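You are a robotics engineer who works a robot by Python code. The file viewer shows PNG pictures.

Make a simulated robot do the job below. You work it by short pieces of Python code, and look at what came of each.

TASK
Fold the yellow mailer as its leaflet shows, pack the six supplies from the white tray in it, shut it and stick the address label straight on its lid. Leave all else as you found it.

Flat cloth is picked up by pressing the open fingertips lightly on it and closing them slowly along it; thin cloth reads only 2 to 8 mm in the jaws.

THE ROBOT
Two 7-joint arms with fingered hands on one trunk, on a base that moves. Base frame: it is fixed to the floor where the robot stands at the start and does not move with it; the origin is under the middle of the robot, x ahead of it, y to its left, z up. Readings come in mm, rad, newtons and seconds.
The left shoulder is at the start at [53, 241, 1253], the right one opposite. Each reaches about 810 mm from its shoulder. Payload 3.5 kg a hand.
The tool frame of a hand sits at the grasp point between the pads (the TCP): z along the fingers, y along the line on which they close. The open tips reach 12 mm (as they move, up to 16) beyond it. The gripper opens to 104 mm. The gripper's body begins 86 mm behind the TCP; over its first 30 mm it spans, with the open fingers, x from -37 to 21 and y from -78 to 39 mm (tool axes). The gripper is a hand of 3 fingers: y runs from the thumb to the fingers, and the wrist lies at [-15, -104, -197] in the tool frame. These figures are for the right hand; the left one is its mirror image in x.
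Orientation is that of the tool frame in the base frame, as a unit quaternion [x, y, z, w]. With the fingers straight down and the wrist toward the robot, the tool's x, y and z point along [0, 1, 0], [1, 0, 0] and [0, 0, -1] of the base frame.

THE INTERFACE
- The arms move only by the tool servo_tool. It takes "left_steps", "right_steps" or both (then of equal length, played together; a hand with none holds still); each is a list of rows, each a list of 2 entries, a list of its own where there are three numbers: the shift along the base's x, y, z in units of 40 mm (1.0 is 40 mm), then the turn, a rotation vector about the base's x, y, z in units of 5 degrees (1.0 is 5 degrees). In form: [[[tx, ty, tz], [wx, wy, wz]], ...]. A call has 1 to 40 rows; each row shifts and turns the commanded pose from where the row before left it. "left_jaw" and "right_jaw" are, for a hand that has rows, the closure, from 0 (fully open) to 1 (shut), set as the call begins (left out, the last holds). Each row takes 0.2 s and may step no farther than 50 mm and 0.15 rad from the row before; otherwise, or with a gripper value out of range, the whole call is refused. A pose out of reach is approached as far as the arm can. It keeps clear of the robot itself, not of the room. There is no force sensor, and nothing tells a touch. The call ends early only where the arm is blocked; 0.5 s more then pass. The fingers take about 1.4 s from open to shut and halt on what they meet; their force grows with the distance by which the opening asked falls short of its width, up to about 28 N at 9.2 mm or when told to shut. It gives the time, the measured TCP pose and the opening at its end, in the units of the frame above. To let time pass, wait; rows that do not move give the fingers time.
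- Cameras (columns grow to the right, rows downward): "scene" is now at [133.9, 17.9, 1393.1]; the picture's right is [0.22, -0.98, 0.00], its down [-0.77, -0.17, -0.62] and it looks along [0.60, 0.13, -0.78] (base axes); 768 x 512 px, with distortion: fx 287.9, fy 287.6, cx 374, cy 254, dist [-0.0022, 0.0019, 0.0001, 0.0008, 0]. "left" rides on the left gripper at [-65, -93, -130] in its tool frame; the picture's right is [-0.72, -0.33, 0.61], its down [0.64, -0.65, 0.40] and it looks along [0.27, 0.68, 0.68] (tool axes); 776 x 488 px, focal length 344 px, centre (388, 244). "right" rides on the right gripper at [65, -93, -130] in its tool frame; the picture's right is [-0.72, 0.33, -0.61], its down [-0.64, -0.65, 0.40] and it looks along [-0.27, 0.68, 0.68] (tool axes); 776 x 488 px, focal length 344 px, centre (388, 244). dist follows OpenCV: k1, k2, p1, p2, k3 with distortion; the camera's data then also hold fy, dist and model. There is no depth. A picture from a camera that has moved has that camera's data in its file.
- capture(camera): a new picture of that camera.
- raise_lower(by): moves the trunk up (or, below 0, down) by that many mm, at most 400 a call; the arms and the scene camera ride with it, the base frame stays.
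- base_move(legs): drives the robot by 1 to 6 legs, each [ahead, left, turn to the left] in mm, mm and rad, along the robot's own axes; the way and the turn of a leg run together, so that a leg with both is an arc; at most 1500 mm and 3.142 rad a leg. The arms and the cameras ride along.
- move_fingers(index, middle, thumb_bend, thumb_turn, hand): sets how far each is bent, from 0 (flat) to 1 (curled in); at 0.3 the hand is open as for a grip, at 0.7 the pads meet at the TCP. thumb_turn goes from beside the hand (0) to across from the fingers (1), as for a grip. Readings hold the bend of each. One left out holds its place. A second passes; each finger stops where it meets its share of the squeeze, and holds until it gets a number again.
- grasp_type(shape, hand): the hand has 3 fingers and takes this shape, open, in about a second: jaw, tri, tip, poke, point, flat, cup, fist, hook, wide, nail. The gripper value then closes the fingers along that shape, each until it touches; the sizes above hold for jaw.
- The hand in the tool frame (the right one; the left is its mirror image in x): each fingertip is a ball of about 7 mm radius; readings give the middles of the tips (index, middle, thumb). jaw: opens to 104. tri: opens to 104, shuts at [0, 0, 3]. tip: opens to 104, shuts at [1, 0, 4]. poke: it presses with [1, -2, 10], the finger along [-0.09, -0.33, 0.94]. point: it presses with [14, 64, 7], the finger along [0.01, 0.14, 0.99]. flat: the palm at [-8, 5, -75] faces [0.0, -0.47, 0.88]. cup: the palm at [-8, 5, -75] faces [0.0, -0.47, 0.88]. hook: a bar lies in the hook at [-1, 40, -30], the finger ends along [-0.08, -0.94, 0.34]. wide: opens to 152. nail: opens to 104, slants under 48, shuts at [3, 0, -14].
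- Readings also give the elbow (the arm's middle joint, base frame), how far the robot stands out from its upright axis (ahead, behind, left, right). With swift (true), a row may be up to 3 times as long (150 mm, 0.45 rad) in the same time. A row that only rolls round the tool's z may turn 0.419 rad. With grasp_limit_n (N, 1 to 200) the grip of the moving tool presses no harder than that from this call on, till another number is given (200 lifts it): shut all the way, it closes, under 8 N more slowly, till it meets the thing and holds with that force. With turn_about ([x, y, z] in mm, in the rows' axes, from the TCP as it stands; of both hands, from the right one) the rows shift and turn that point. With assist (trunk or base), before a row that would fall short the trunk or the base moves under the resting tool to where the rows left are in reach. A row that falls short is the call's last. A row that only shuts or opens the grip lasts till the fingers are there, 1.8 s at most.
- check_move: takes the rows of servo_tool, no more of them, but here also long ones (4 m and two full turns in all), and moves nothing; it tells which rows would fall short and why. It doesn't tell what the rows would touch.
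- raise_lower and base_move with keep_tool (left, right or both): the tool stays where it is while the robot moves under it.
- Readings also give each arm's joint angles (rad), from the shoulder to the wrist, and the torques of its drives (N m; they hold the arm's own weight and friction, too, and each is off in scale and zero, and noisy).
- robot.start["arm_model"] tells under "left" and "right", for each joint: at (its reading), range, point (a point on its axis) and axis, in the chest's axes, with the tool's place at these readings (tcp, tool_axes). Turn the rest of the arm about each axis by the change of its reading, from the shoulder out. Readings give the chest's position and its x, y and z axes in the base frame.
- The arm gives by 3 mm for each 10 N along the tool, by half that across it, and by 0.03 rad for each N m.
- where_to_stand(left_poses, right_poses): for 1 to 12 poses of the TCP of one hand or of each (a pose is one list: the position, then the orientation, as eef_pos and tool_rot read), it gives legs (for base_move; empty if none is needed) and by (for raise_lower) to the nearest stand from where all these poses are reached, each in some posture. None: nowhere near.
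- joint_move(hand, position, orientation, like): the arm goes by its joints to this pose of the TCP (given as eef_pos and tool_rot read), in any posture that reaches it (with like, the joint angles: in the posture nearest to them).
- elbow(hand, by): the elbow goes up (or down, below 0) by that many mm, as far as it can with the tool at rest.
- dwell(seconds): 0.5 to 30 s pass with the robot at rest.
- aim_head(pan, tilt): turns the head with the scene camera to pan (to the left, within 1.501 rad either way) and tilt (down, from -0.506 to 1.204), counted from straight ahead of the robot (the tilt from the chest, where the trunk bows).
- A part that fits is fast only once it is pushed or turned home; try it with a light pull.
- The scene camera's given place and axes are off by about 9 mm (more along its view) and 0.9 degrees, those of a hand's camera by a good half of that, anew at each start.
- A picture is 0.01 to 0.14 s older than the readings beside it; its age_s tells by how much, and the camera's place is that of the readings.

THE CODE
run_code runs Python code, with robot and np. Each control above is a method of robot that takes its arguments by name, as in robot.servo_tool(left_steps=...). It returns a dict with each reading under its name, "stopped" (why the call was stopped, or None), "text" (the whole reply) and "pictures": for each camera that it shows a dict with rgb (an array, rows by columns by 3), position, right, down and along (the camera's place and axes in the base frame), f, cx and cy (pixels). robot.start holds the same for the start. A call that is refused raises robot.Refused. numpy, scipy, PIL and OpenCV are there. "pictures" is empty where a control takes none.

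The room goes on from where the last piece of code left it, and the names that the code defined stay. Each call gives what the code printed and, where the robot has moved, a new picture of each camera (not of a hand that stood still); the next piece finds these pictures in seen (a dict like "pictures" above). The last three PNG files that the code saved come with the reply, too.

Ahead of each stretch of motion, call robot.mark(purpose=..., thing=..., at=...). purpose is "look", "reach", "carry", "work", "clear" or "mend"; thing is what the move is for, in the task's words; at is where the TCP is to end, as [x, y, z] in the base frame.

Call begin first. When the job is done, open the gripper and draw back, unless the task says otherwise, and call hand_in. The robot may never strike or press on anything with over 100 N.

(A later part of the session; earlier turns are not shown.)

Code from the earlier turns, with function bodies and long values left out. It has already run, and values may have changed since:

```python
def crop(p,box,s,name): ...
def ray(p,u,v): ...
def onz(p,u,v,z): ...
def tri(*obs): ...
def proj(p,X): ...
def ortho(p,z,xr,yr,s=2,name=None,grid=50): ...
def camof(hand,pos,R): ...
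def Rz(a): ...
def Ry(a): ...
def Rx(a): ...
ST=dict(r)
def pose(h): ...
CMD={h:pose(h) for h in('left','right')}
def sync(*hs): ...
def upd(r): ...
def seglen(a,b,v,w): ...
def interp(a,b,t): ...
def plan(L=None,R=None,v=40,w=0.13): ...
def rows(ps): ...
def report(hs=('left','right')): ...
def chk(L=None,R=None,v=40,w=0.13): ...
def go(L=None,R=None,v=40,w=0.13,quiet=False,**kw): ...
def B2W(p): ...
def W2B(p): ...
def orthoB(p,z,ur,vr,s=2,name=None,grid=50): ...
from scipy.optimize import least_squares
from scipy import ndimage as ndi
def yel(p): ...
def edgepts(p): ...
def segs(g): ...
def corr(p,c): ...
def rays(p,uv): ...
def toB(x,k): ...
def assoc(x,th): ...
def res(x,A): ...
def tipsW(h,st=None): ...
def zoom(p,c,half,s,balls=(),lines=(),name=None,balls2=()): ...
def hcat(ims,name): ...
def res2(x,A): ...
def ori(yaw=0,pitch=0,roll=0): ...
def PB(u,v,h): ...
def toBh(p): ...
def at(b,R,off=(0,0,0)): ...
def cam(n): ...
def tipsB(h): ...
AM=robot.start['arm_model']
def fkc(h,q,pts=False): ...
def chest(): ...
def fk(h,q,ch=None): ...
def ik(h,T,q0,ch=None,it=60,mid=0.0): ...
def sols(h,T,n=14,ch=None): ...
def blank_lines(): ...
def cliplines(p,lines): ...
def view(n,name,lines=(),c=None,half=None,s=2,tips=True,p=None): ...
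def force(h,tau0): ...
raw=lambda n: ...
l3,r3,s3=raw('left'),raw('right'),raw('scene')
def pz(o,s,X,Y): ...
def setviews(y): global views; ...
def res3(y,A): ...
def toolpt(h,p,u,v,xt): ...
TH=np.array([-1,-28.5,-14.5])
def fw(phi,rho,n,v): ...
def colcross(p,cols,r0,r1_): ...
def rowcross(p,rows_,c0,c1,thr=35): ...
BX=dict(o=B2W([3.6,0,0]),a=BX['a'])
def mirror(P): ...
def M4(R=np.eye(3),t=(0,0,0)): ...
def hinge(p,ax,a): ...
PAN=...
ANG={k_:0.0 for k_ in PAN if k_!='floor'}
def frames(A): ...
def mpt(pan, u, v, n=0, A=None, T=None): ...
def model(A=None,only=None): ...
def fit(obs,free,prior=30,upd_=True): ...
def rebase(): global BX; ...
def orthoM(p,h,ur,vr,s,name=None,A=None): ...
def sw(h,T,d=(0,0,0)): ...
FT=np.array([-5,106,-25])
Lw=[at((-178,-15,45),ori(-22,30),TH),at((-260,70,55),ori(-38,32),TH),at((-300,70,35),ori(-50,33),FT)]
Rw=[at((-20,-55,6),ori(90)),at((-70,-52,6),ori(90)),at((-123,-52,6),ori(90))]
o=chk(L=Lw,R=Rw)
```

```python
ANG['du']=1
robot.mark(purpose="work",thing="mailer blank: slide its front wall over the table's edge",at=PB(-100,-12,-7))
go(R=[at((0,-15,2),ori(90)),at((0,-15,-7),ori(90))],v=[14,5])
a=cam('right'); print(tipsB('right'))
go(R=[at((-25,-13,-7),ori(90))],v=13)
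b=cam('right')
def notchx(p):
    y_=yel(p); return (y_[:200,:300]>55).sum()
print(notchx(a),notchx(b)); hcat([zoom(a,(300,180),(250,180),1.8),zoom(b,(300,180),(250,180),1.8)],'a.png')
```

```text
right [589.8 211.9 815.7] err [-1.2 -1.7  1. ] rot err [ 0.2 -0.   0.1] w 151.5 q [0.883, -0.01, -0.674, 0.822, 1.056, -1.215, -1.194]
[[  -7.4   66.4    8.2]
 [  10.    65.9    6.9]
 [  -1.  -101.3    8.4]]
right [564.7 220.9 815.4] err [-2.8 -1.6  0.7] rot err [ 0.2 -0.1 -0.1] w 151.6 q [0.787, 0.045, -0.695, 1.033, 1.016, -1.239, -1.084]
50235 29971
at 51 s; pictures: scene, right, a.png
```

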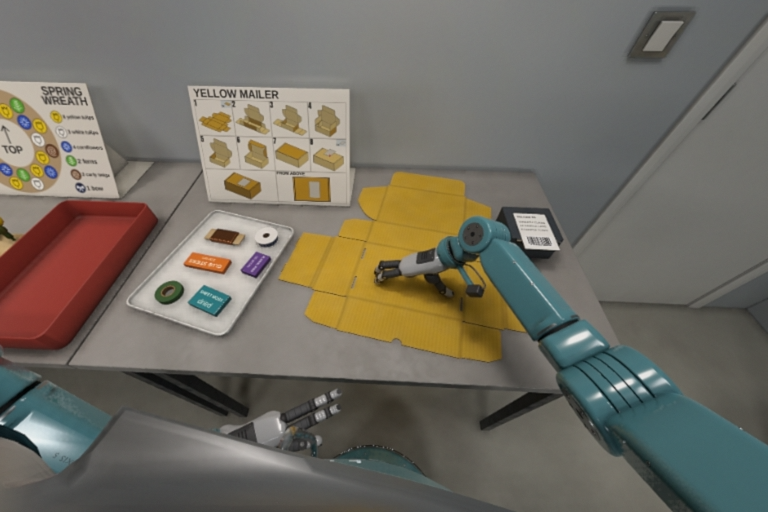

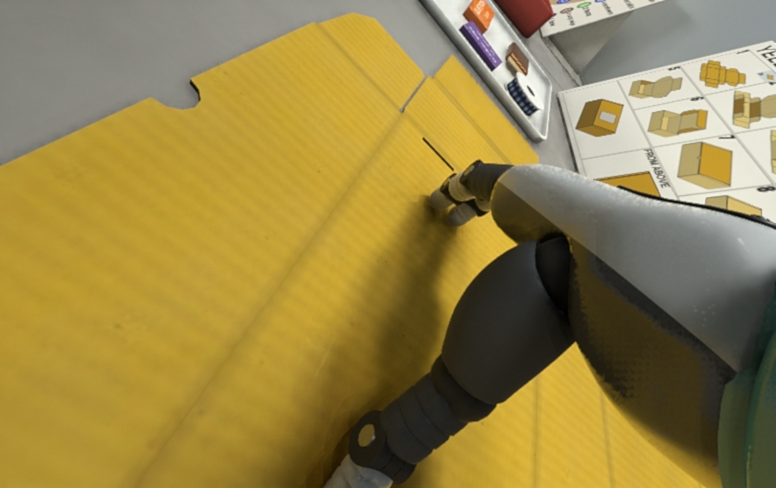

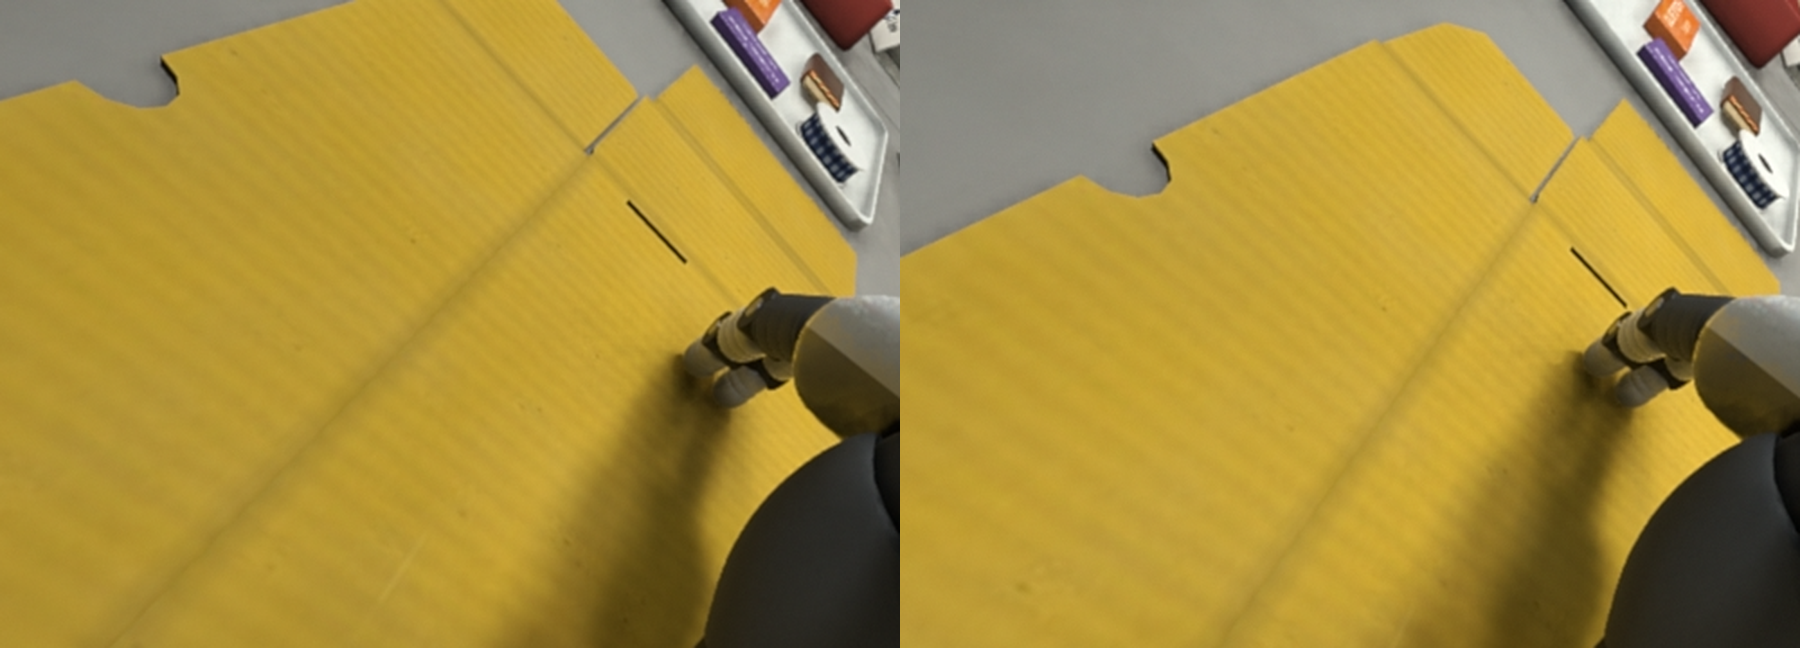

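```python
robot.mark(purpose="mend",thing="floor of the mailer (press with the pads)",at=PB(-25,-13,-16))
upd(robot.move_fingers(index=0.0,middle=0.03,hand='right')); print(ST['right_fingertips'],ST['right_bend'],tipsB('right'))
tau0=np.array(ST['right_joint torques'])
view('right','a.png',[],c=(470,190),half=(80,60),s=6)
```

```text
[[11.9, 97.5, -24.9], [-11.0, 102.0, -18.3], [0.4, -84.3, -14.7]] [0.0, 0.03, 0.0, 1.0] [[-39.3  82.   18. ]
 [-16.3  86.5  11.4]
 [-27.9 -99.7   7.4]]
at 53 s; pictures: scene, right, a.png
```

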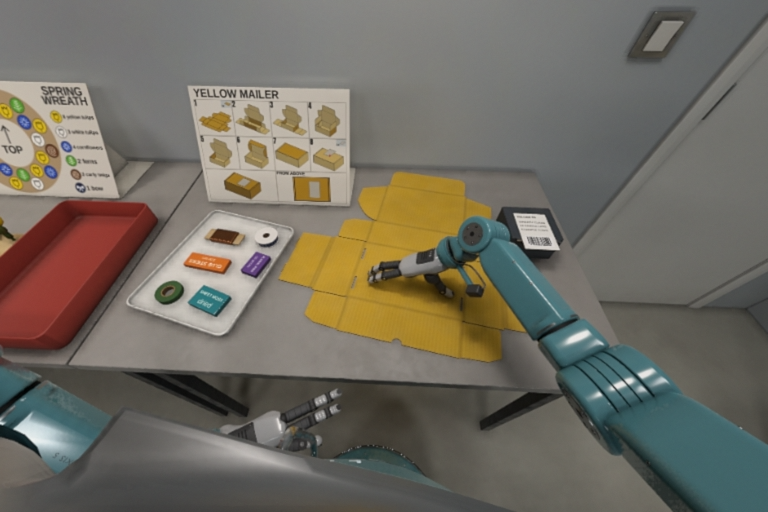

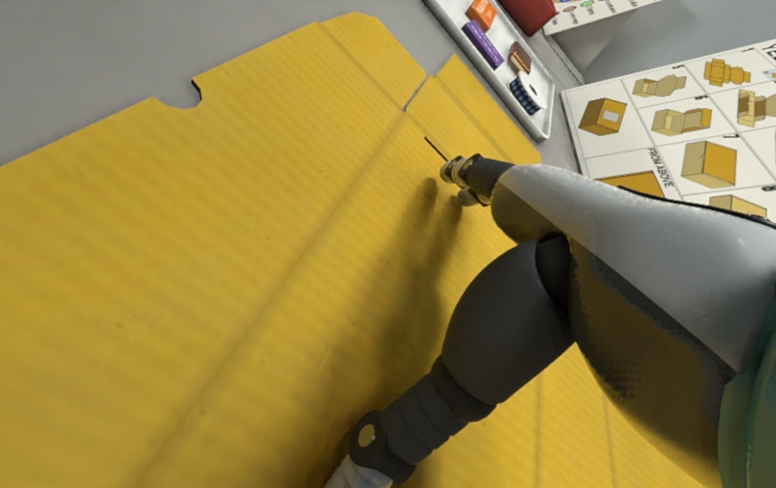

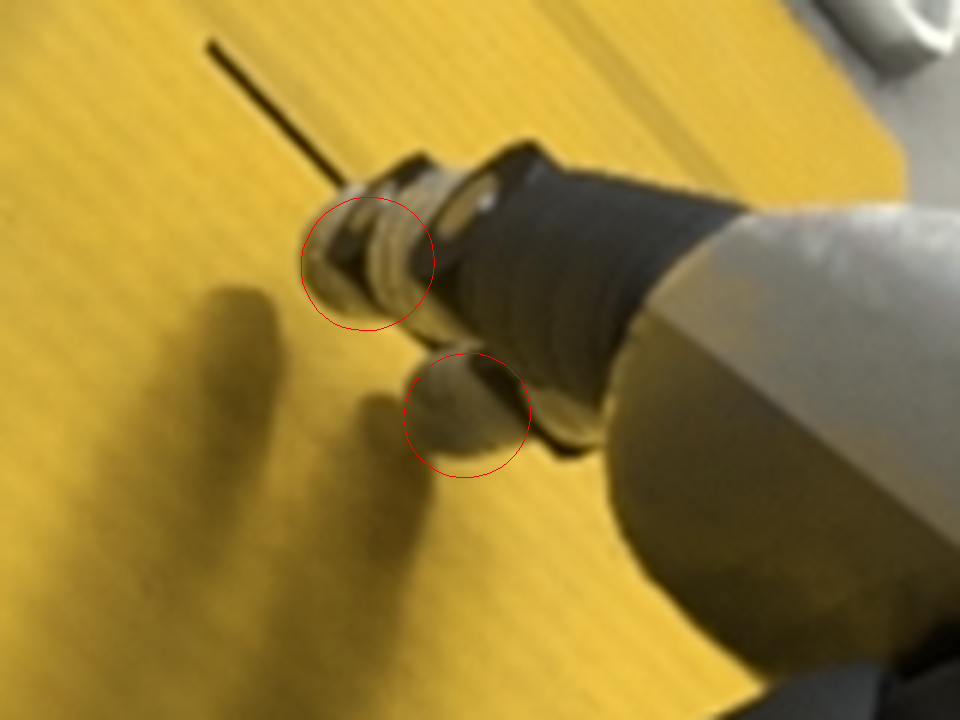

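```python
robot.mark(purpose="work",thing="mailer blank: slide its front wall over the table's edge",at=PB(-125,-10,-15))
Rh=ori(90,-1.3)
go(R=[at((-25,-13,-15),Rh)],v=5)
a=cam('right'); print(tipsB('right'),force('right',tau0))
go(R=[at((-50,-11,-15),Rh)],v=13)
b=cam('right'); print(force('right',tau0))
print(notchx(a),notchx(b)); hcat([zoom(a,(300,180),(250,180),1.8),zoom(b,(300,180),(250,180),1.8)],'a.png')
```

```text
right [565.7 220.9 810.7] err [-1.8 -1.6  4. ] rot err [-0.2  0.1 -0.1] w 166.5 q [0.801, 0.03, -0.71, 0.998, 0.997, -1.237, -1.08]
[[-38.1  83.1  11.3]
 [-15.5  88.8   6.5]
 [-25.6 -98.4   7.5]] [-1.2 -2.4  8.7]
right [546.4 231.6 812. ] err [2.3 0.1 5.3] rot err [ 0.2 -0.2 -0.2] w 166.5 q [0.731, 0.066, -0.726, 1.148, 0.965, -1.25, -1.004]
[4.8 0.4 8.5]
32610 21242
at 55 s; pictures: scene, right, a.png
```

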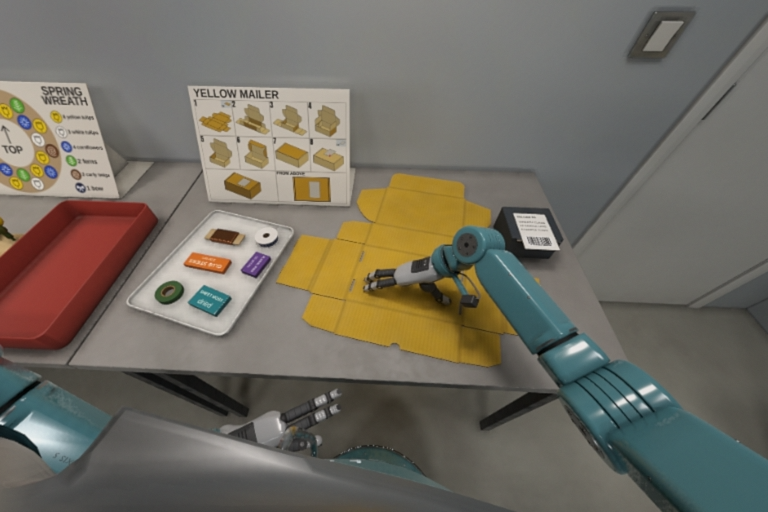

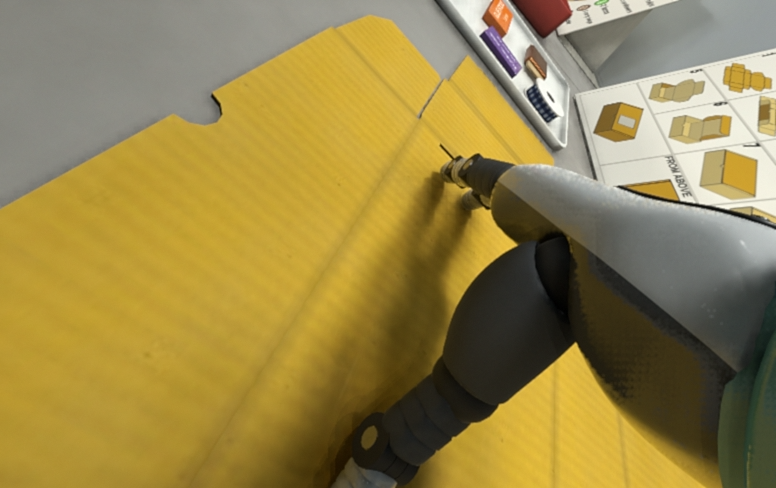

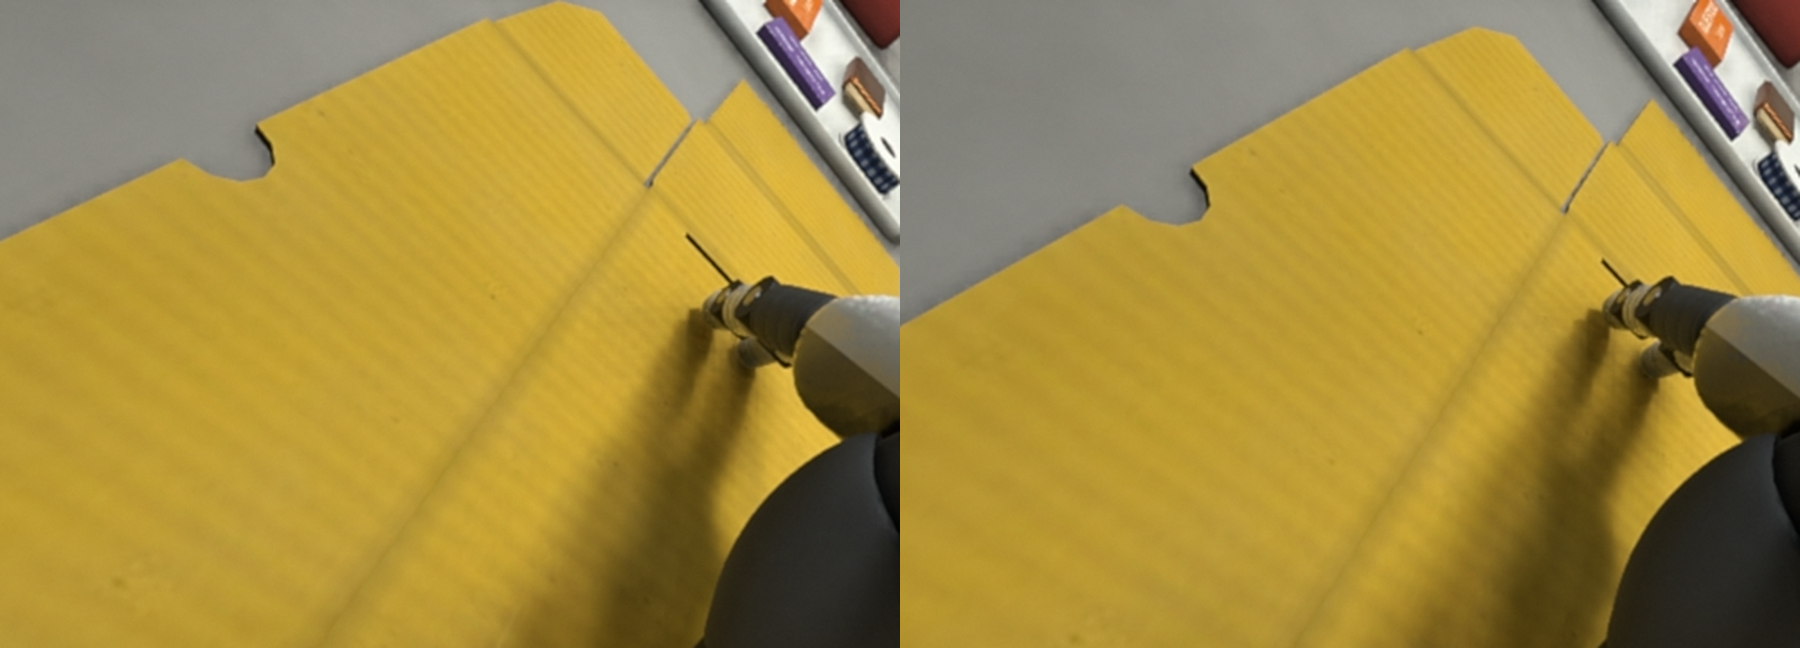

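```python
def sedges(p):
    return edgepts(p)
def fitflat(p,free=('du','dv','yaw'),panels=None,th=(8,4,2.5)):
    E=edgepts(p); z=np.array([ANG[k_] for k_ in free])
    def segs2(z):
        A=dict(ANG); A.update(zip(free,z)); T=frames(A); S=[]
        for k_,P in PAN.items():
            if k_=='floor' or (panels and k_ not in panels): continue
            Q=proj(p,np.array([PB(*mpt(k_,u,v,T=T)) for u,v in P+P[:1]]))
            S+=[(Q[i],Q[i+1]) for i in range(len(P)) if (k_,i) in OUT]
        return np.array(S)
    def dd(z):
        S=segs2(z); d=S[:,1]-S[:,0]; rel=E[:,None]-S[None,:,0]; t=np.clip((rel*d).sum(-1)/(d*d).sum(-1),0,1)
        return np.linalg.norm(rel-t[...,None]*d,axis=-1).min(1)
    for t_ in th:
        ok=dd(z)<t_; z=least_squares(lambda z:dd(z)[ok],z,loss='soft_l1',f_scale=0.7).x
    ANG.update(zip(free,map(float,z))); print({k_:round(ANG[k_],1) for k_ in free},ok.sum(),len(E),round(float(np.median(dd(z)[ok])),2))
OUT=set([('F',i) for i in range(1,7)]+[('tuck',i) for i in range(7)])
for n in'lr': OUT|=set([('eF'+n,i) for i in(1,2,3)]+[('eB'+n,i) for i in(1,2,3)]+[('I'+n,i) for i in range(11)]+[('W'+n,i) for i in range(1,7)])
ANG['du']=-8; fitflat(cam('scene'))
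go(R=[at((-50,-11,-22),Rh),at((-85,-10,-22),Rh)],v=[7,18]); print(force('right',tau0))
ANG['du']-=22; ps=cam('scene'); fitflat(ps,th=(12,6,2.5))
view('scene','a.png',model(),c=(400,300),half=(200,130),s=4.5,p=ps)
```

```text
{'du': -6.8, 'dv': -0.3, 'yaw': 0.1} 259 290 0.19
right [513.7 244.  808.8] err [2.9 1.7 9.1] rot err [-0.4 -0.6 -0.1] w 166.7 q [0.637, 0.112, -0.754, 1.333, 0.909, -1.265, -0.906]
[ 7.3 -0.2 17.9]
{'du': -38.4, 'dv': 3.2, 'yaw': 2.5} 270 303 0.21
at 56 s; pictures: scene, right, a.png
```

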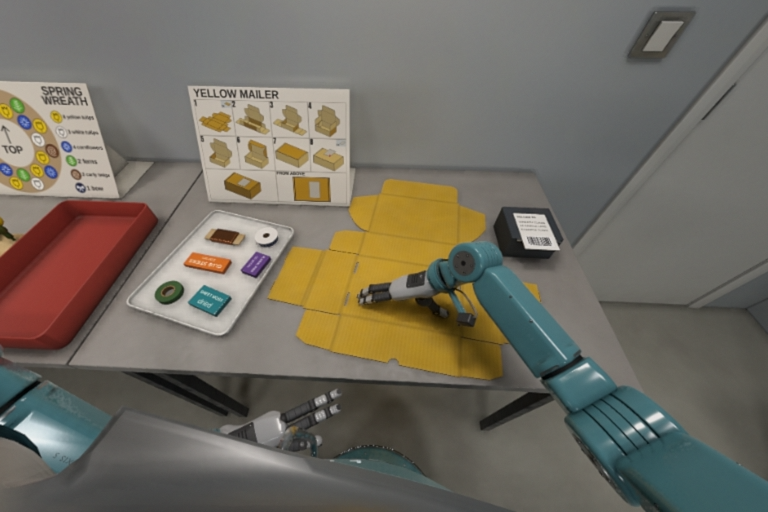

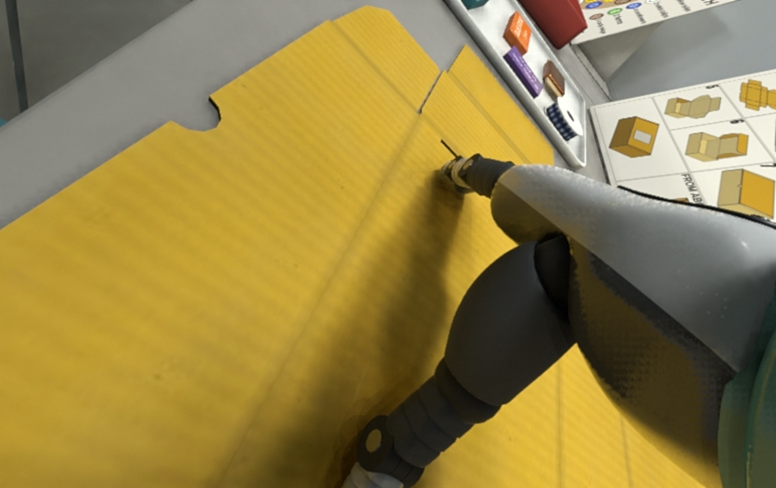

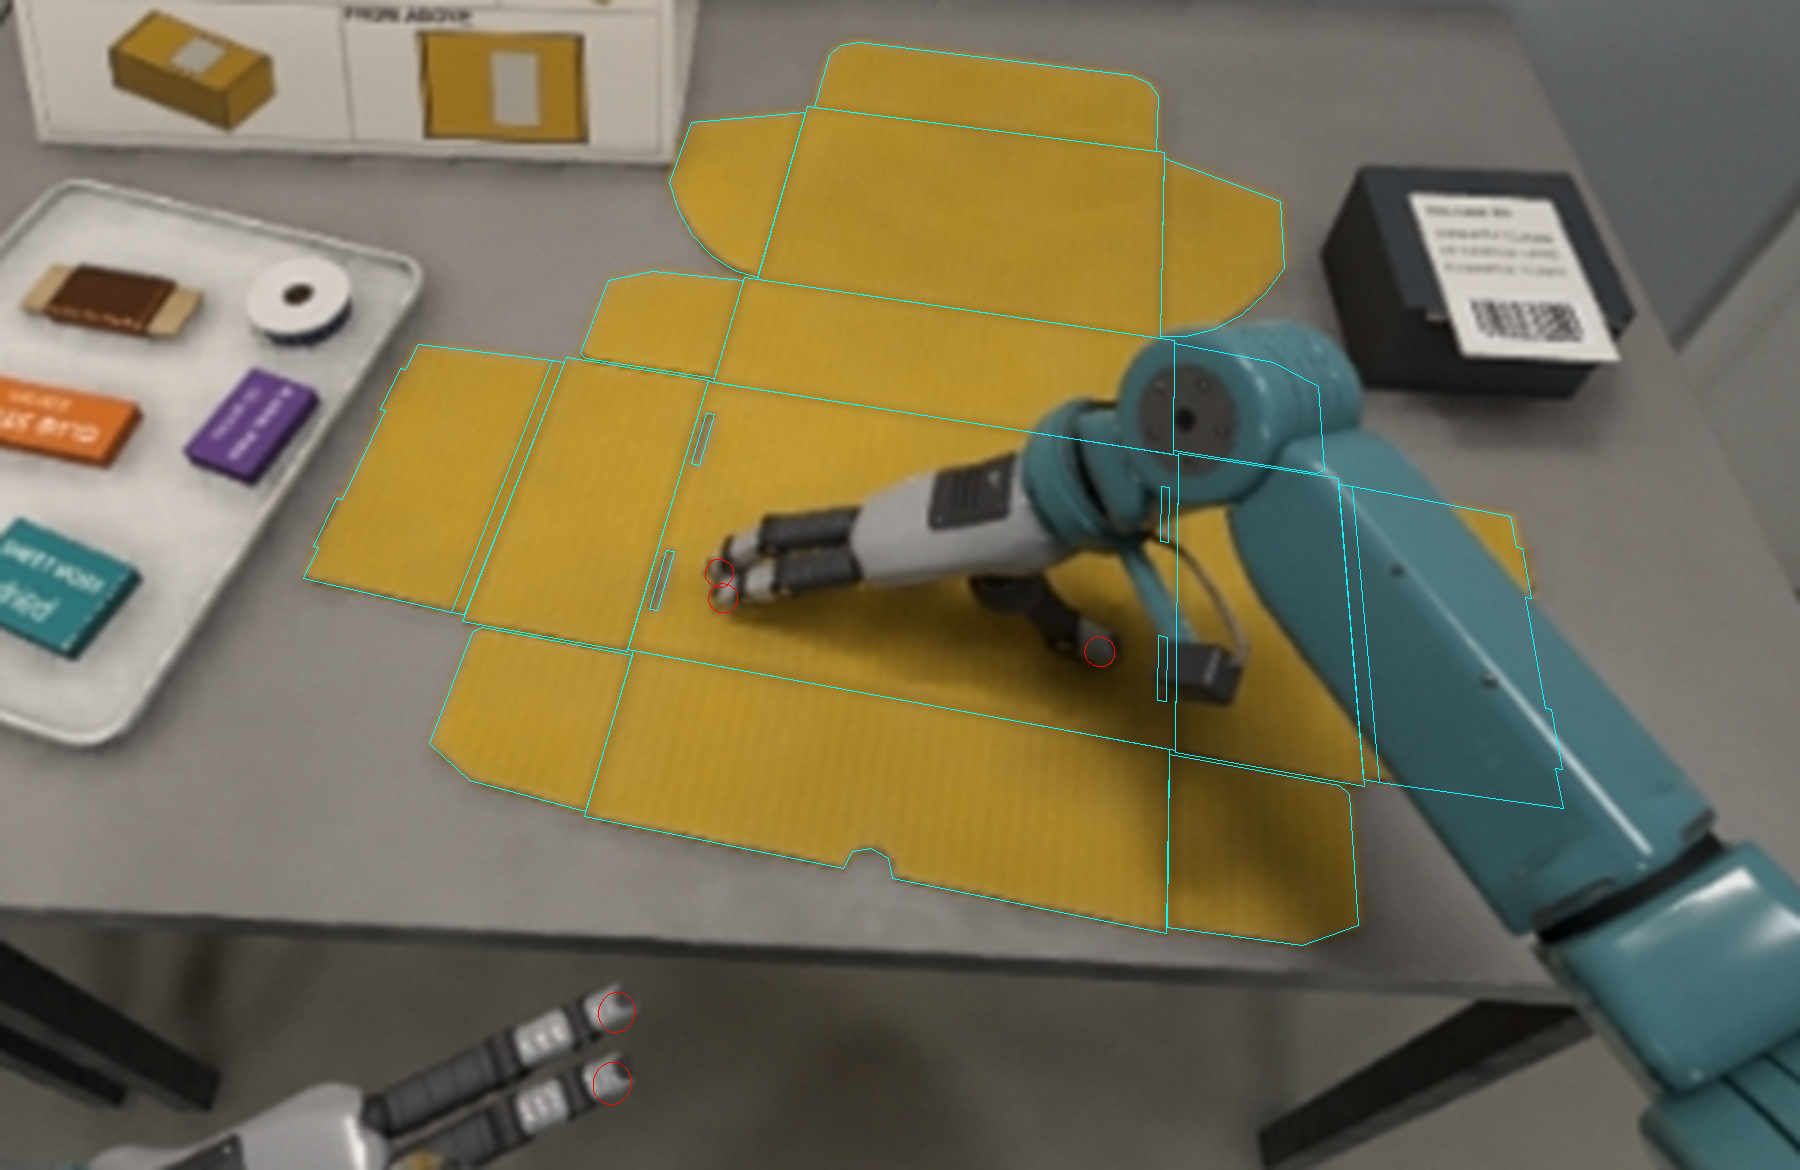

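```python
go(R=[at((-95,-16,-22),ori(88,-0.8)),at((-150,-17,-22),ori(87.5,-0.8))],v=[8,18]); print(force('right',tau0))
ANG['du']-=60; ANG['dv']-=6; ps=cam('scene'); fitflat(ps,th=(12,6,2.5))
view('scene','a.png',model(),c=(400,310),half=(200,130),s=4.5,p=ps)
hcat([zoom(s3,(330,180),40,8),zoom(ps,(330,180),40,8)],'b.png')
```

```text
right [448.6 254.3 807.6] err [2.1 0.4 7.9] rot err [-1.1 -0.4  0.2] w 166.7 q [0.469, 0.225, -0.799, 1.658, 0.817, -1.274, -0.717]
[ 9.2 -0.6 19. ]
{'du': -95.9, 'dv': -5.9, 'yaw': 0.5} 193 230 0.21
at 57 s; pictures: scene, right, a.png, b.png
```

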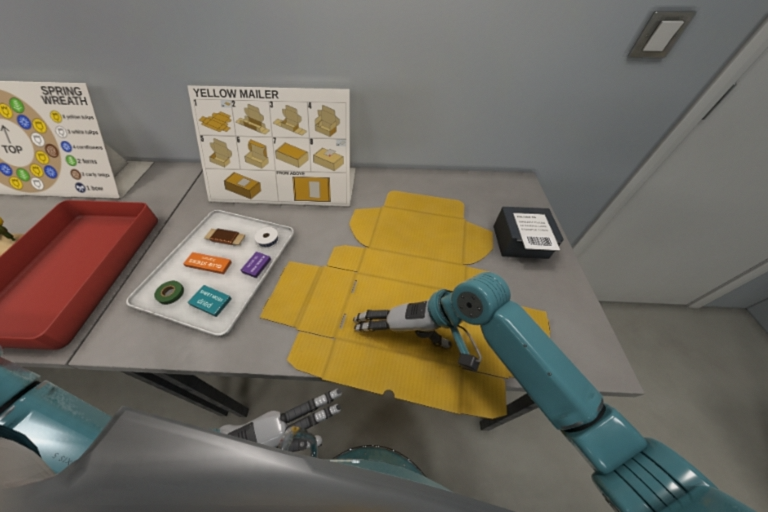

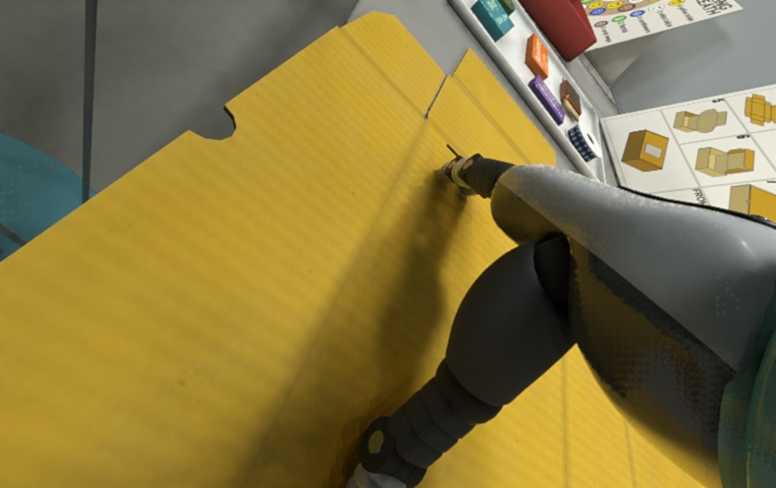

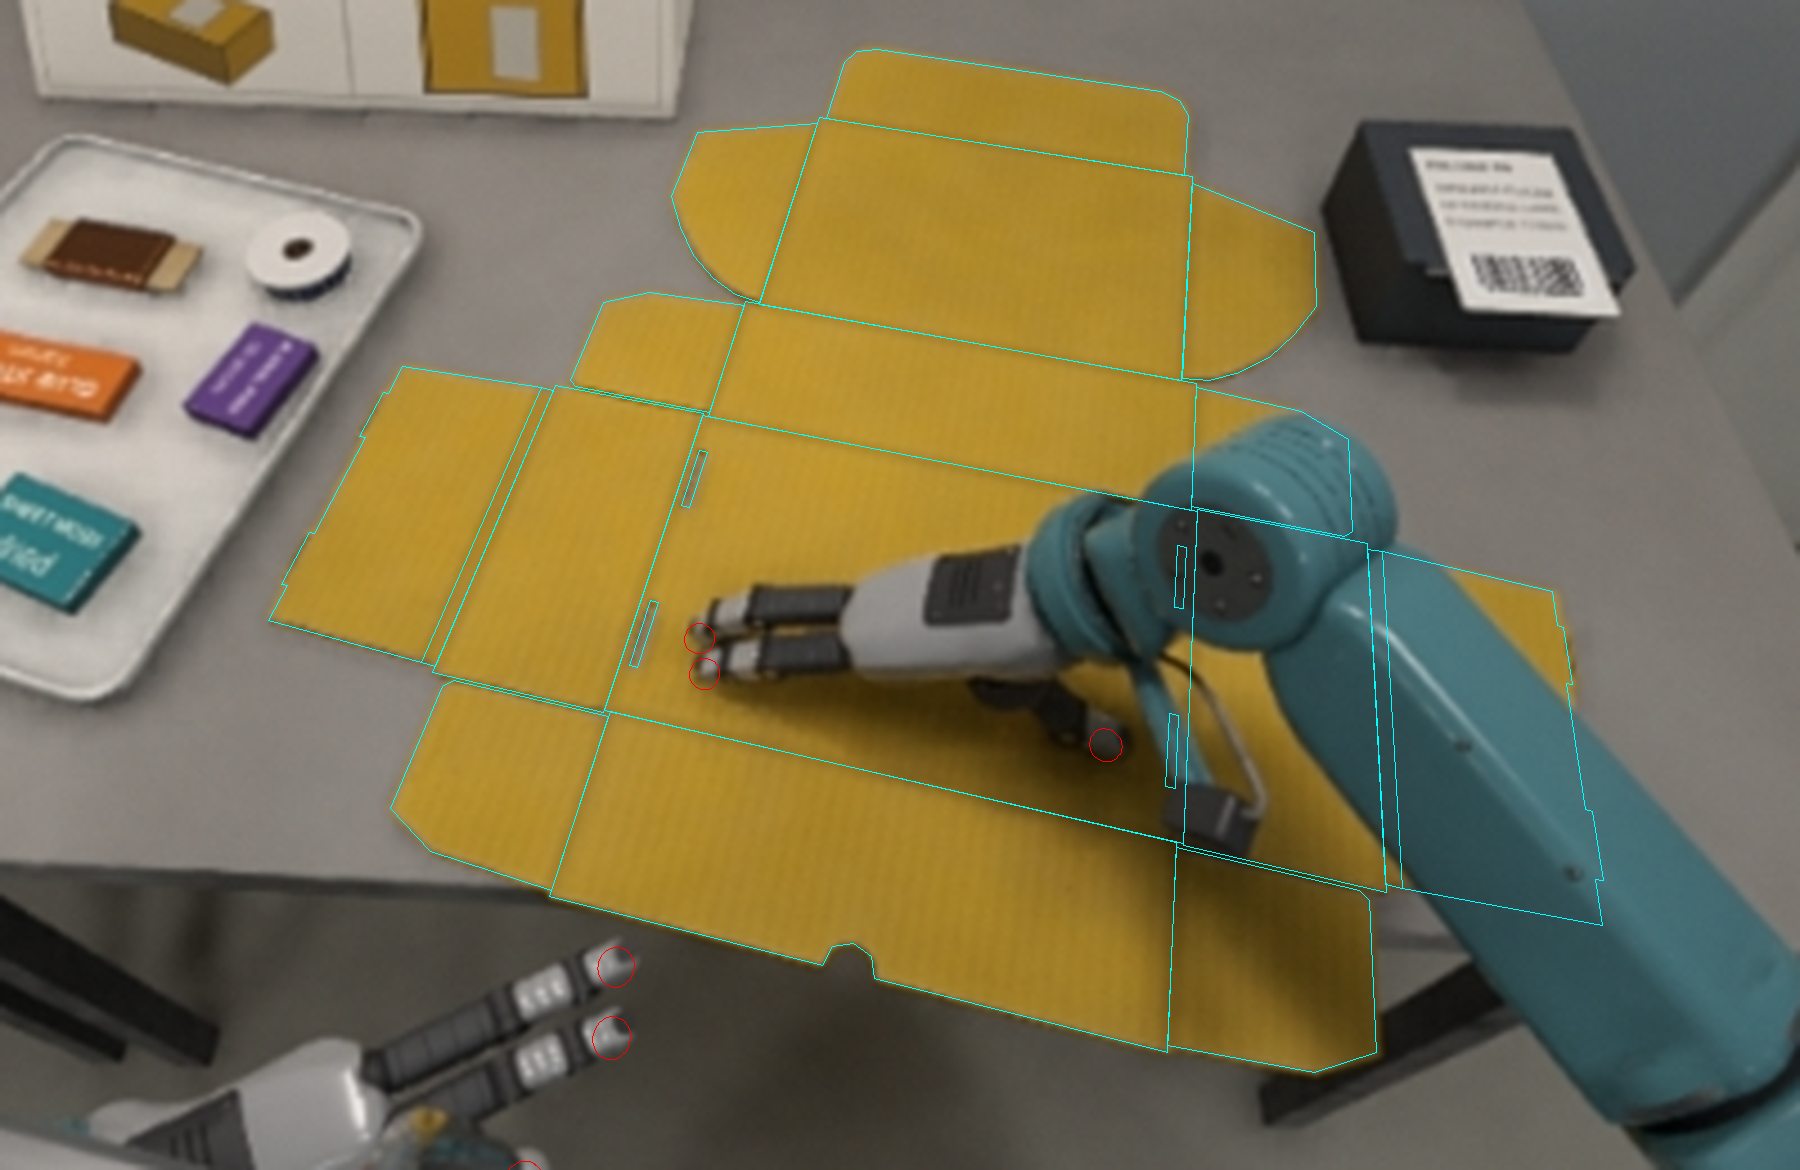

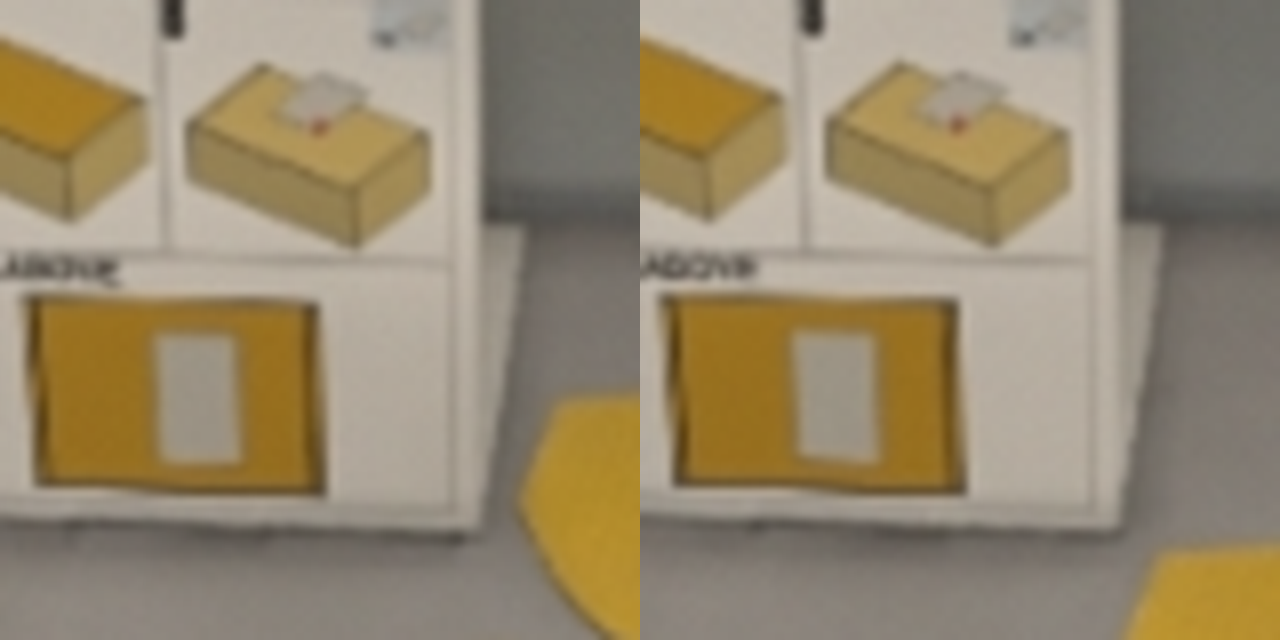

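```python
rebase()
FT=np.array([11,103.5,-17.5])
print(tipsB('left'),tipsB('right'),toBh([*ST['robot x, y, heading'][:2],0]))
for yaw,pit,V in((-50,33,-45),(-60,33,-45),(-55,28,-45)):
    Rf=ori(yaw,pit)
    pa_=[at((-185,V+30,-18),Rf,FT),at((-148,V,-18),Rf,FT),at((-148,V,-5),Rf,FT)]+[at(fw(a,64,9,V),Rf,FT) for a in(15,30,45,60)]
    o=chk(L=pa_)
```

```text
{'o': array([501.55, 249.32,   0.  ]), 'a': np.float64(-15.902721982264216)}
[[-215.    81.3   28.1]
 [-190.7   87.7   24.6]
 [-265.9   97.9   25.5]] [[-59.8  89.    7.7]
 [-42.3  96.4   5.1]
 [-50.7 -93.2   6. ]] [-427.24  -27.23 -821.7 ]
every row is in reach
left fingertips at the last pose, as now bent (base frame): [[343.0, 242.0, 877.0], [369.0, 242.0, 873.0], [299.0, 271.0, 874.0]]
every row is in reach
left fingertips at the last pose, as now bent (base frame): [[344.0, 247.0, 877.0], [369.0, 242.0, 873.0], [305.0, 283.0, 874.0]]
every row is in reach
left fingertips at the last pose, as now bent (base frame): [[344.0, 244.0, 878.0], [369.0, 242.0, 873.0], [302.0, 277.0, 879.0]]
at 57 s; pictures: scene
```

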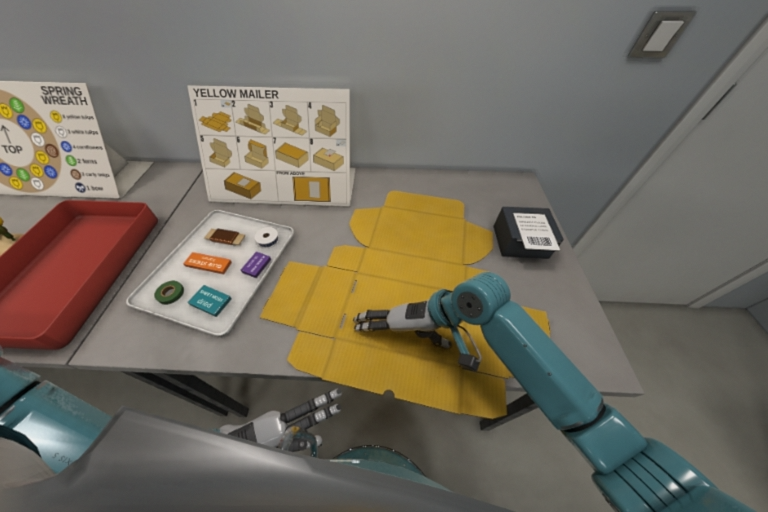

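```python
V=-45; Rf=ori(-52,33)
robot.mark(purpose="reach",thing="front wall (from below)",at=at((-148,V,-18),Rf,FT)[0])
Rh=(CMD['right'][0]+Rz(BX['a'])@[6,0,3],CMD['right'][1])
go(L=[at((-187,V+30,-18),Rf,FT),at((-148,V,-18),Rf,FT)],R=[Rh],v=[30,18])
tl0=np.array(ST['left_joint torques'])
robot.mark(purpose="work",thing="front wall: fold up",at=at(fw(60,64,9,V),Rf,FT)[0])
go(L=[at((-148,V,-5),Rf,FT)]+[at(fw(a,64,9,V),Rf,FT) for a in(15,30,45,60)],v=10)
print(force('left',tl0),tipsB('left'))
ANG['F']=60
ps=view('scene','a.png',model(),c=(400,330),half=(200,110),s=4.5); pr=view('right','b.png',model())
```

```text
left [306.  317.  731.5] err [-1.6  2.9 -1.2] rot err [-0.1 -0.2 -0. ] w 96.2 q [0.555, 0.663, -2.004, 1.728, -1.45, -0.805, 2.082]
right [450.8 252.8 809. ] err [-1.5  0.5  6.3] rot err [-0.5 -0.3  0.7] w 166.8 q [0.48, 0.222, -0.794, 1.641, 0.84, -1.274, -0.735]
left [328.1 309.6 803.1] err [-2.5  2.1  0.5] rot err [ 0.2 -0.3 -0.2] w 96.2 q [0.665, 0.785, -1.967, 2.033, -1.204, -0.742, 1.82]
[-3.5 -2.6 -6.6] [[-152.3  -50.1   54.3]
 [-129.1  -45.8   56.7]
 [-202.6  -31.8   51.9]]
at 62 s; pictures: scene, left, a.png, b.png
```

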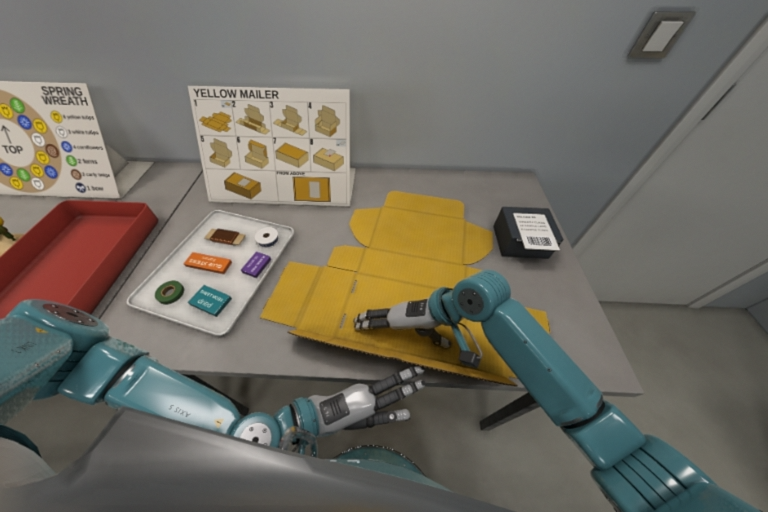

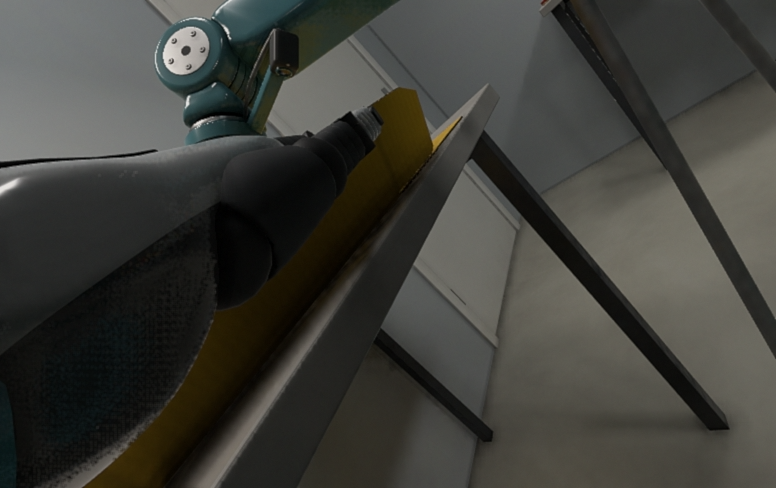

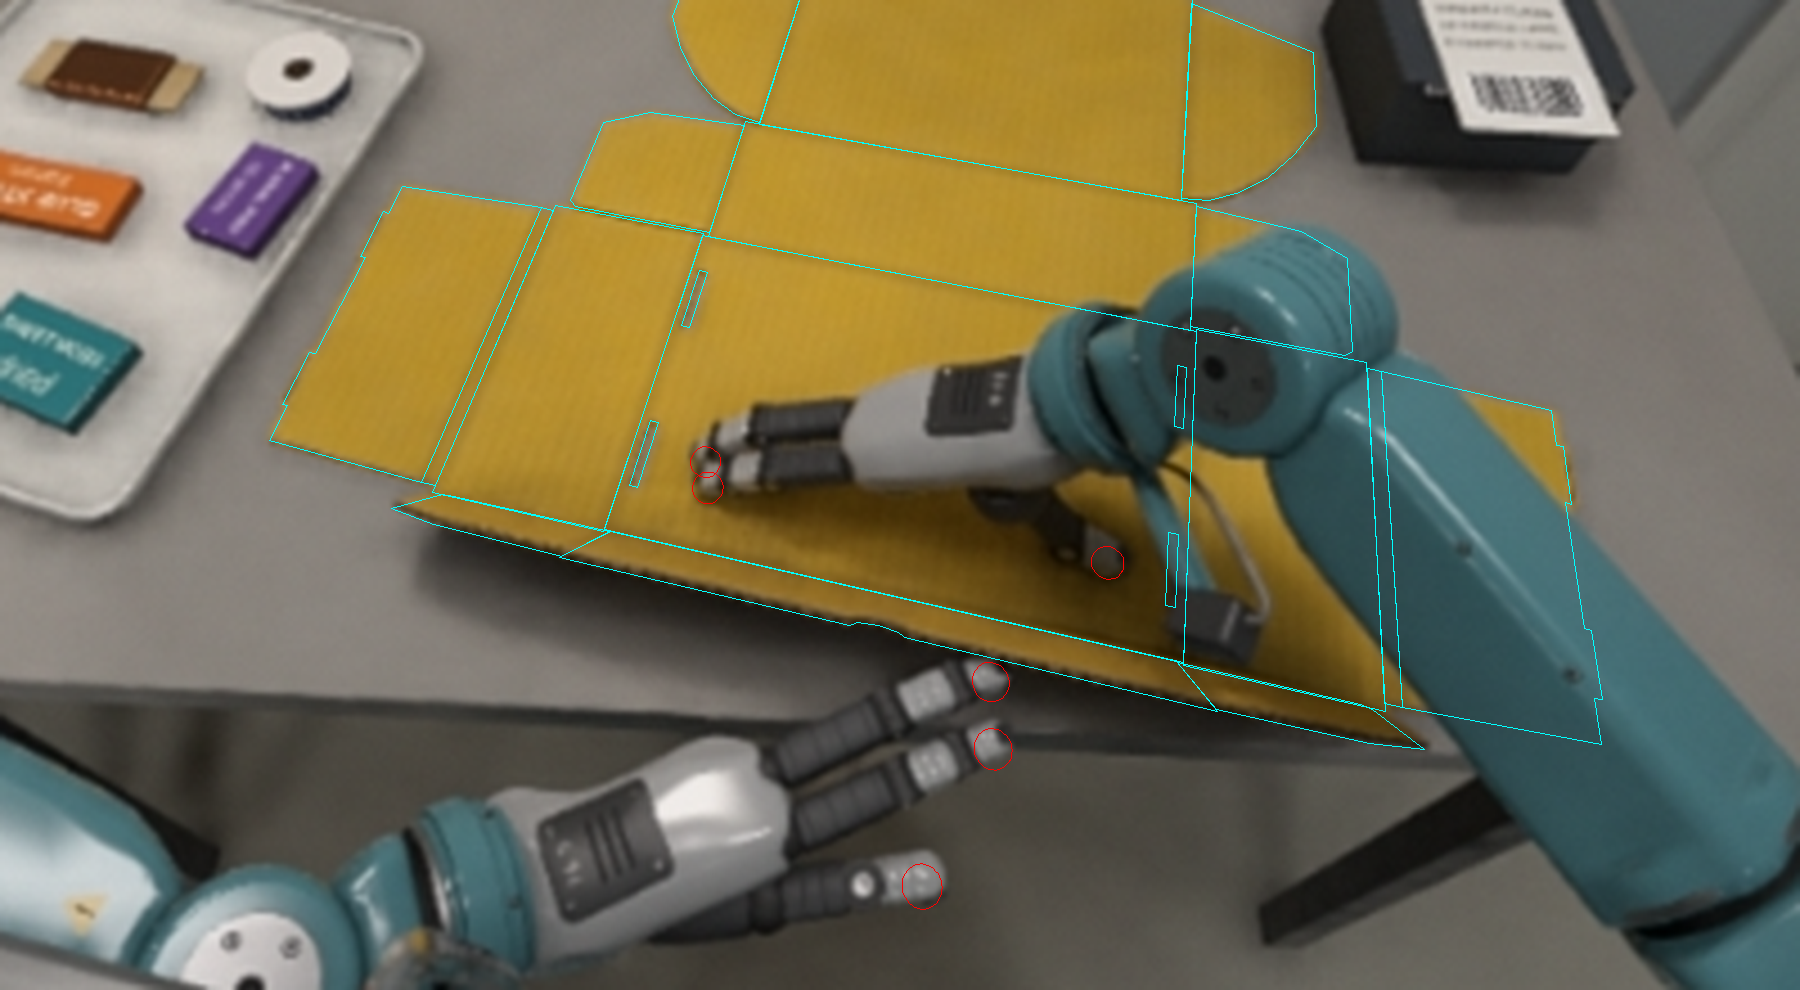

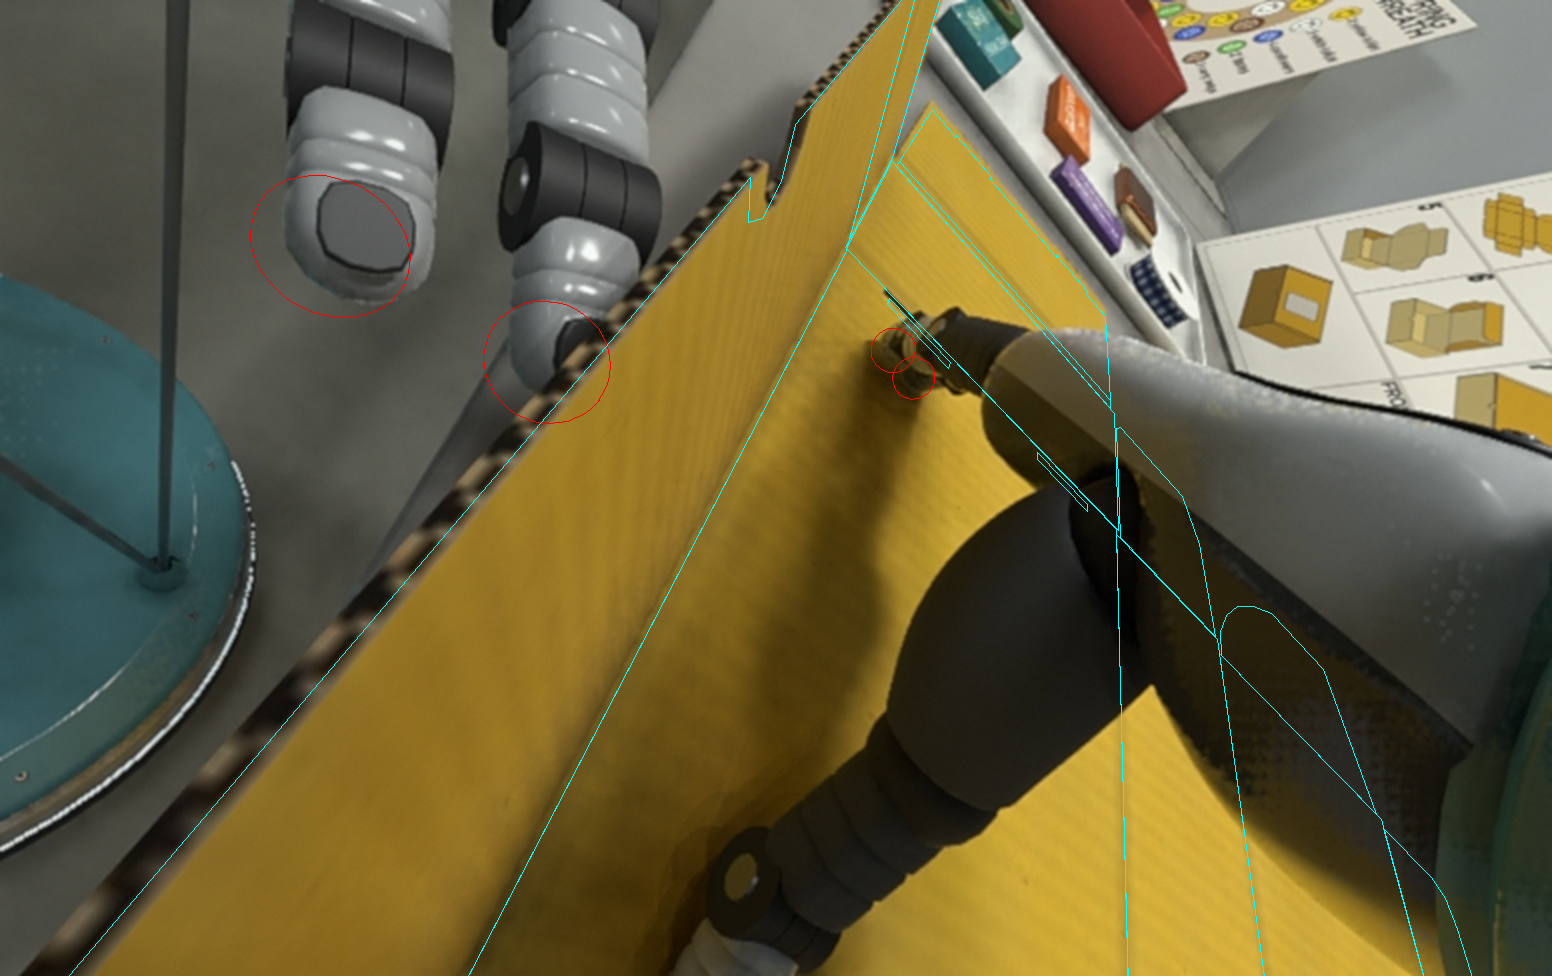

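```python
def edgefit(p,pan,key,a,b,rng_,step=1.0,n=0.85,show=False):
    # scan one hinge angle for the strongest yellow step across the panel edge a-b
    y_=yel(p); out=[]
    for ang in np.arange(*rng_,step):
        A=dict(ANG); A[key]=ang; T=frames(A); ts=np.linspace(0,1,25)[:,None]
        pts=np.array([PB(*mpt(pan,*(np.array(a)*(1-t)+np.array(b)*t),n,T=T)) for t in ts]); Q=proj(p,pts)
        d=Q[-1]-Q[0]; nn=np.array([-d[1],d[0]])/np.linalg.norm(d)
        g=lambda o:ndi.map_coordinates(y_,[(Q+o*nn)[:,1],(Q+o*nn)[:,0]],order=1,mode='nearest')
        out.append((abs(np.median(g(1.2)-g(-1.2))),ang))
    out.sort(reverse=True); return [(round(float(s_)),float(a_)) for s_,a_ in out[:3]]
t60=np.array(ST['left_joint torques'])
print(edgefit(ps,'F','F',(-168,20),(-168,120),(0,66),0.5))
for a in(45,32,20):
    go(L=[at(fw(a,66,9,V),Rf,FT)],v=10,quiet=True)
    ps=cam('scene'); e=edgefit(ps,'F','F',(-168,20),(-168,120),(0,64),0.5); print(a,e,force('left',t60),tipsB('left')[1])
    if e[0][1]>a+5: break
ANG['F']=e[0][1]
view('scene','a.png',model(),c=(400,330),half=(200,110),s=4.5,p=ps)
```

```text
[(50, 61.0), (50, 61.5), (47, 60.5)]
45 [(57, 50.5), (57, 51.0), (54, 50.0)] [ 2.2 -0.7  2.7] [-140.3  -44.4   48.5]
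at 63 s; pictures: scene, left, a.png
```

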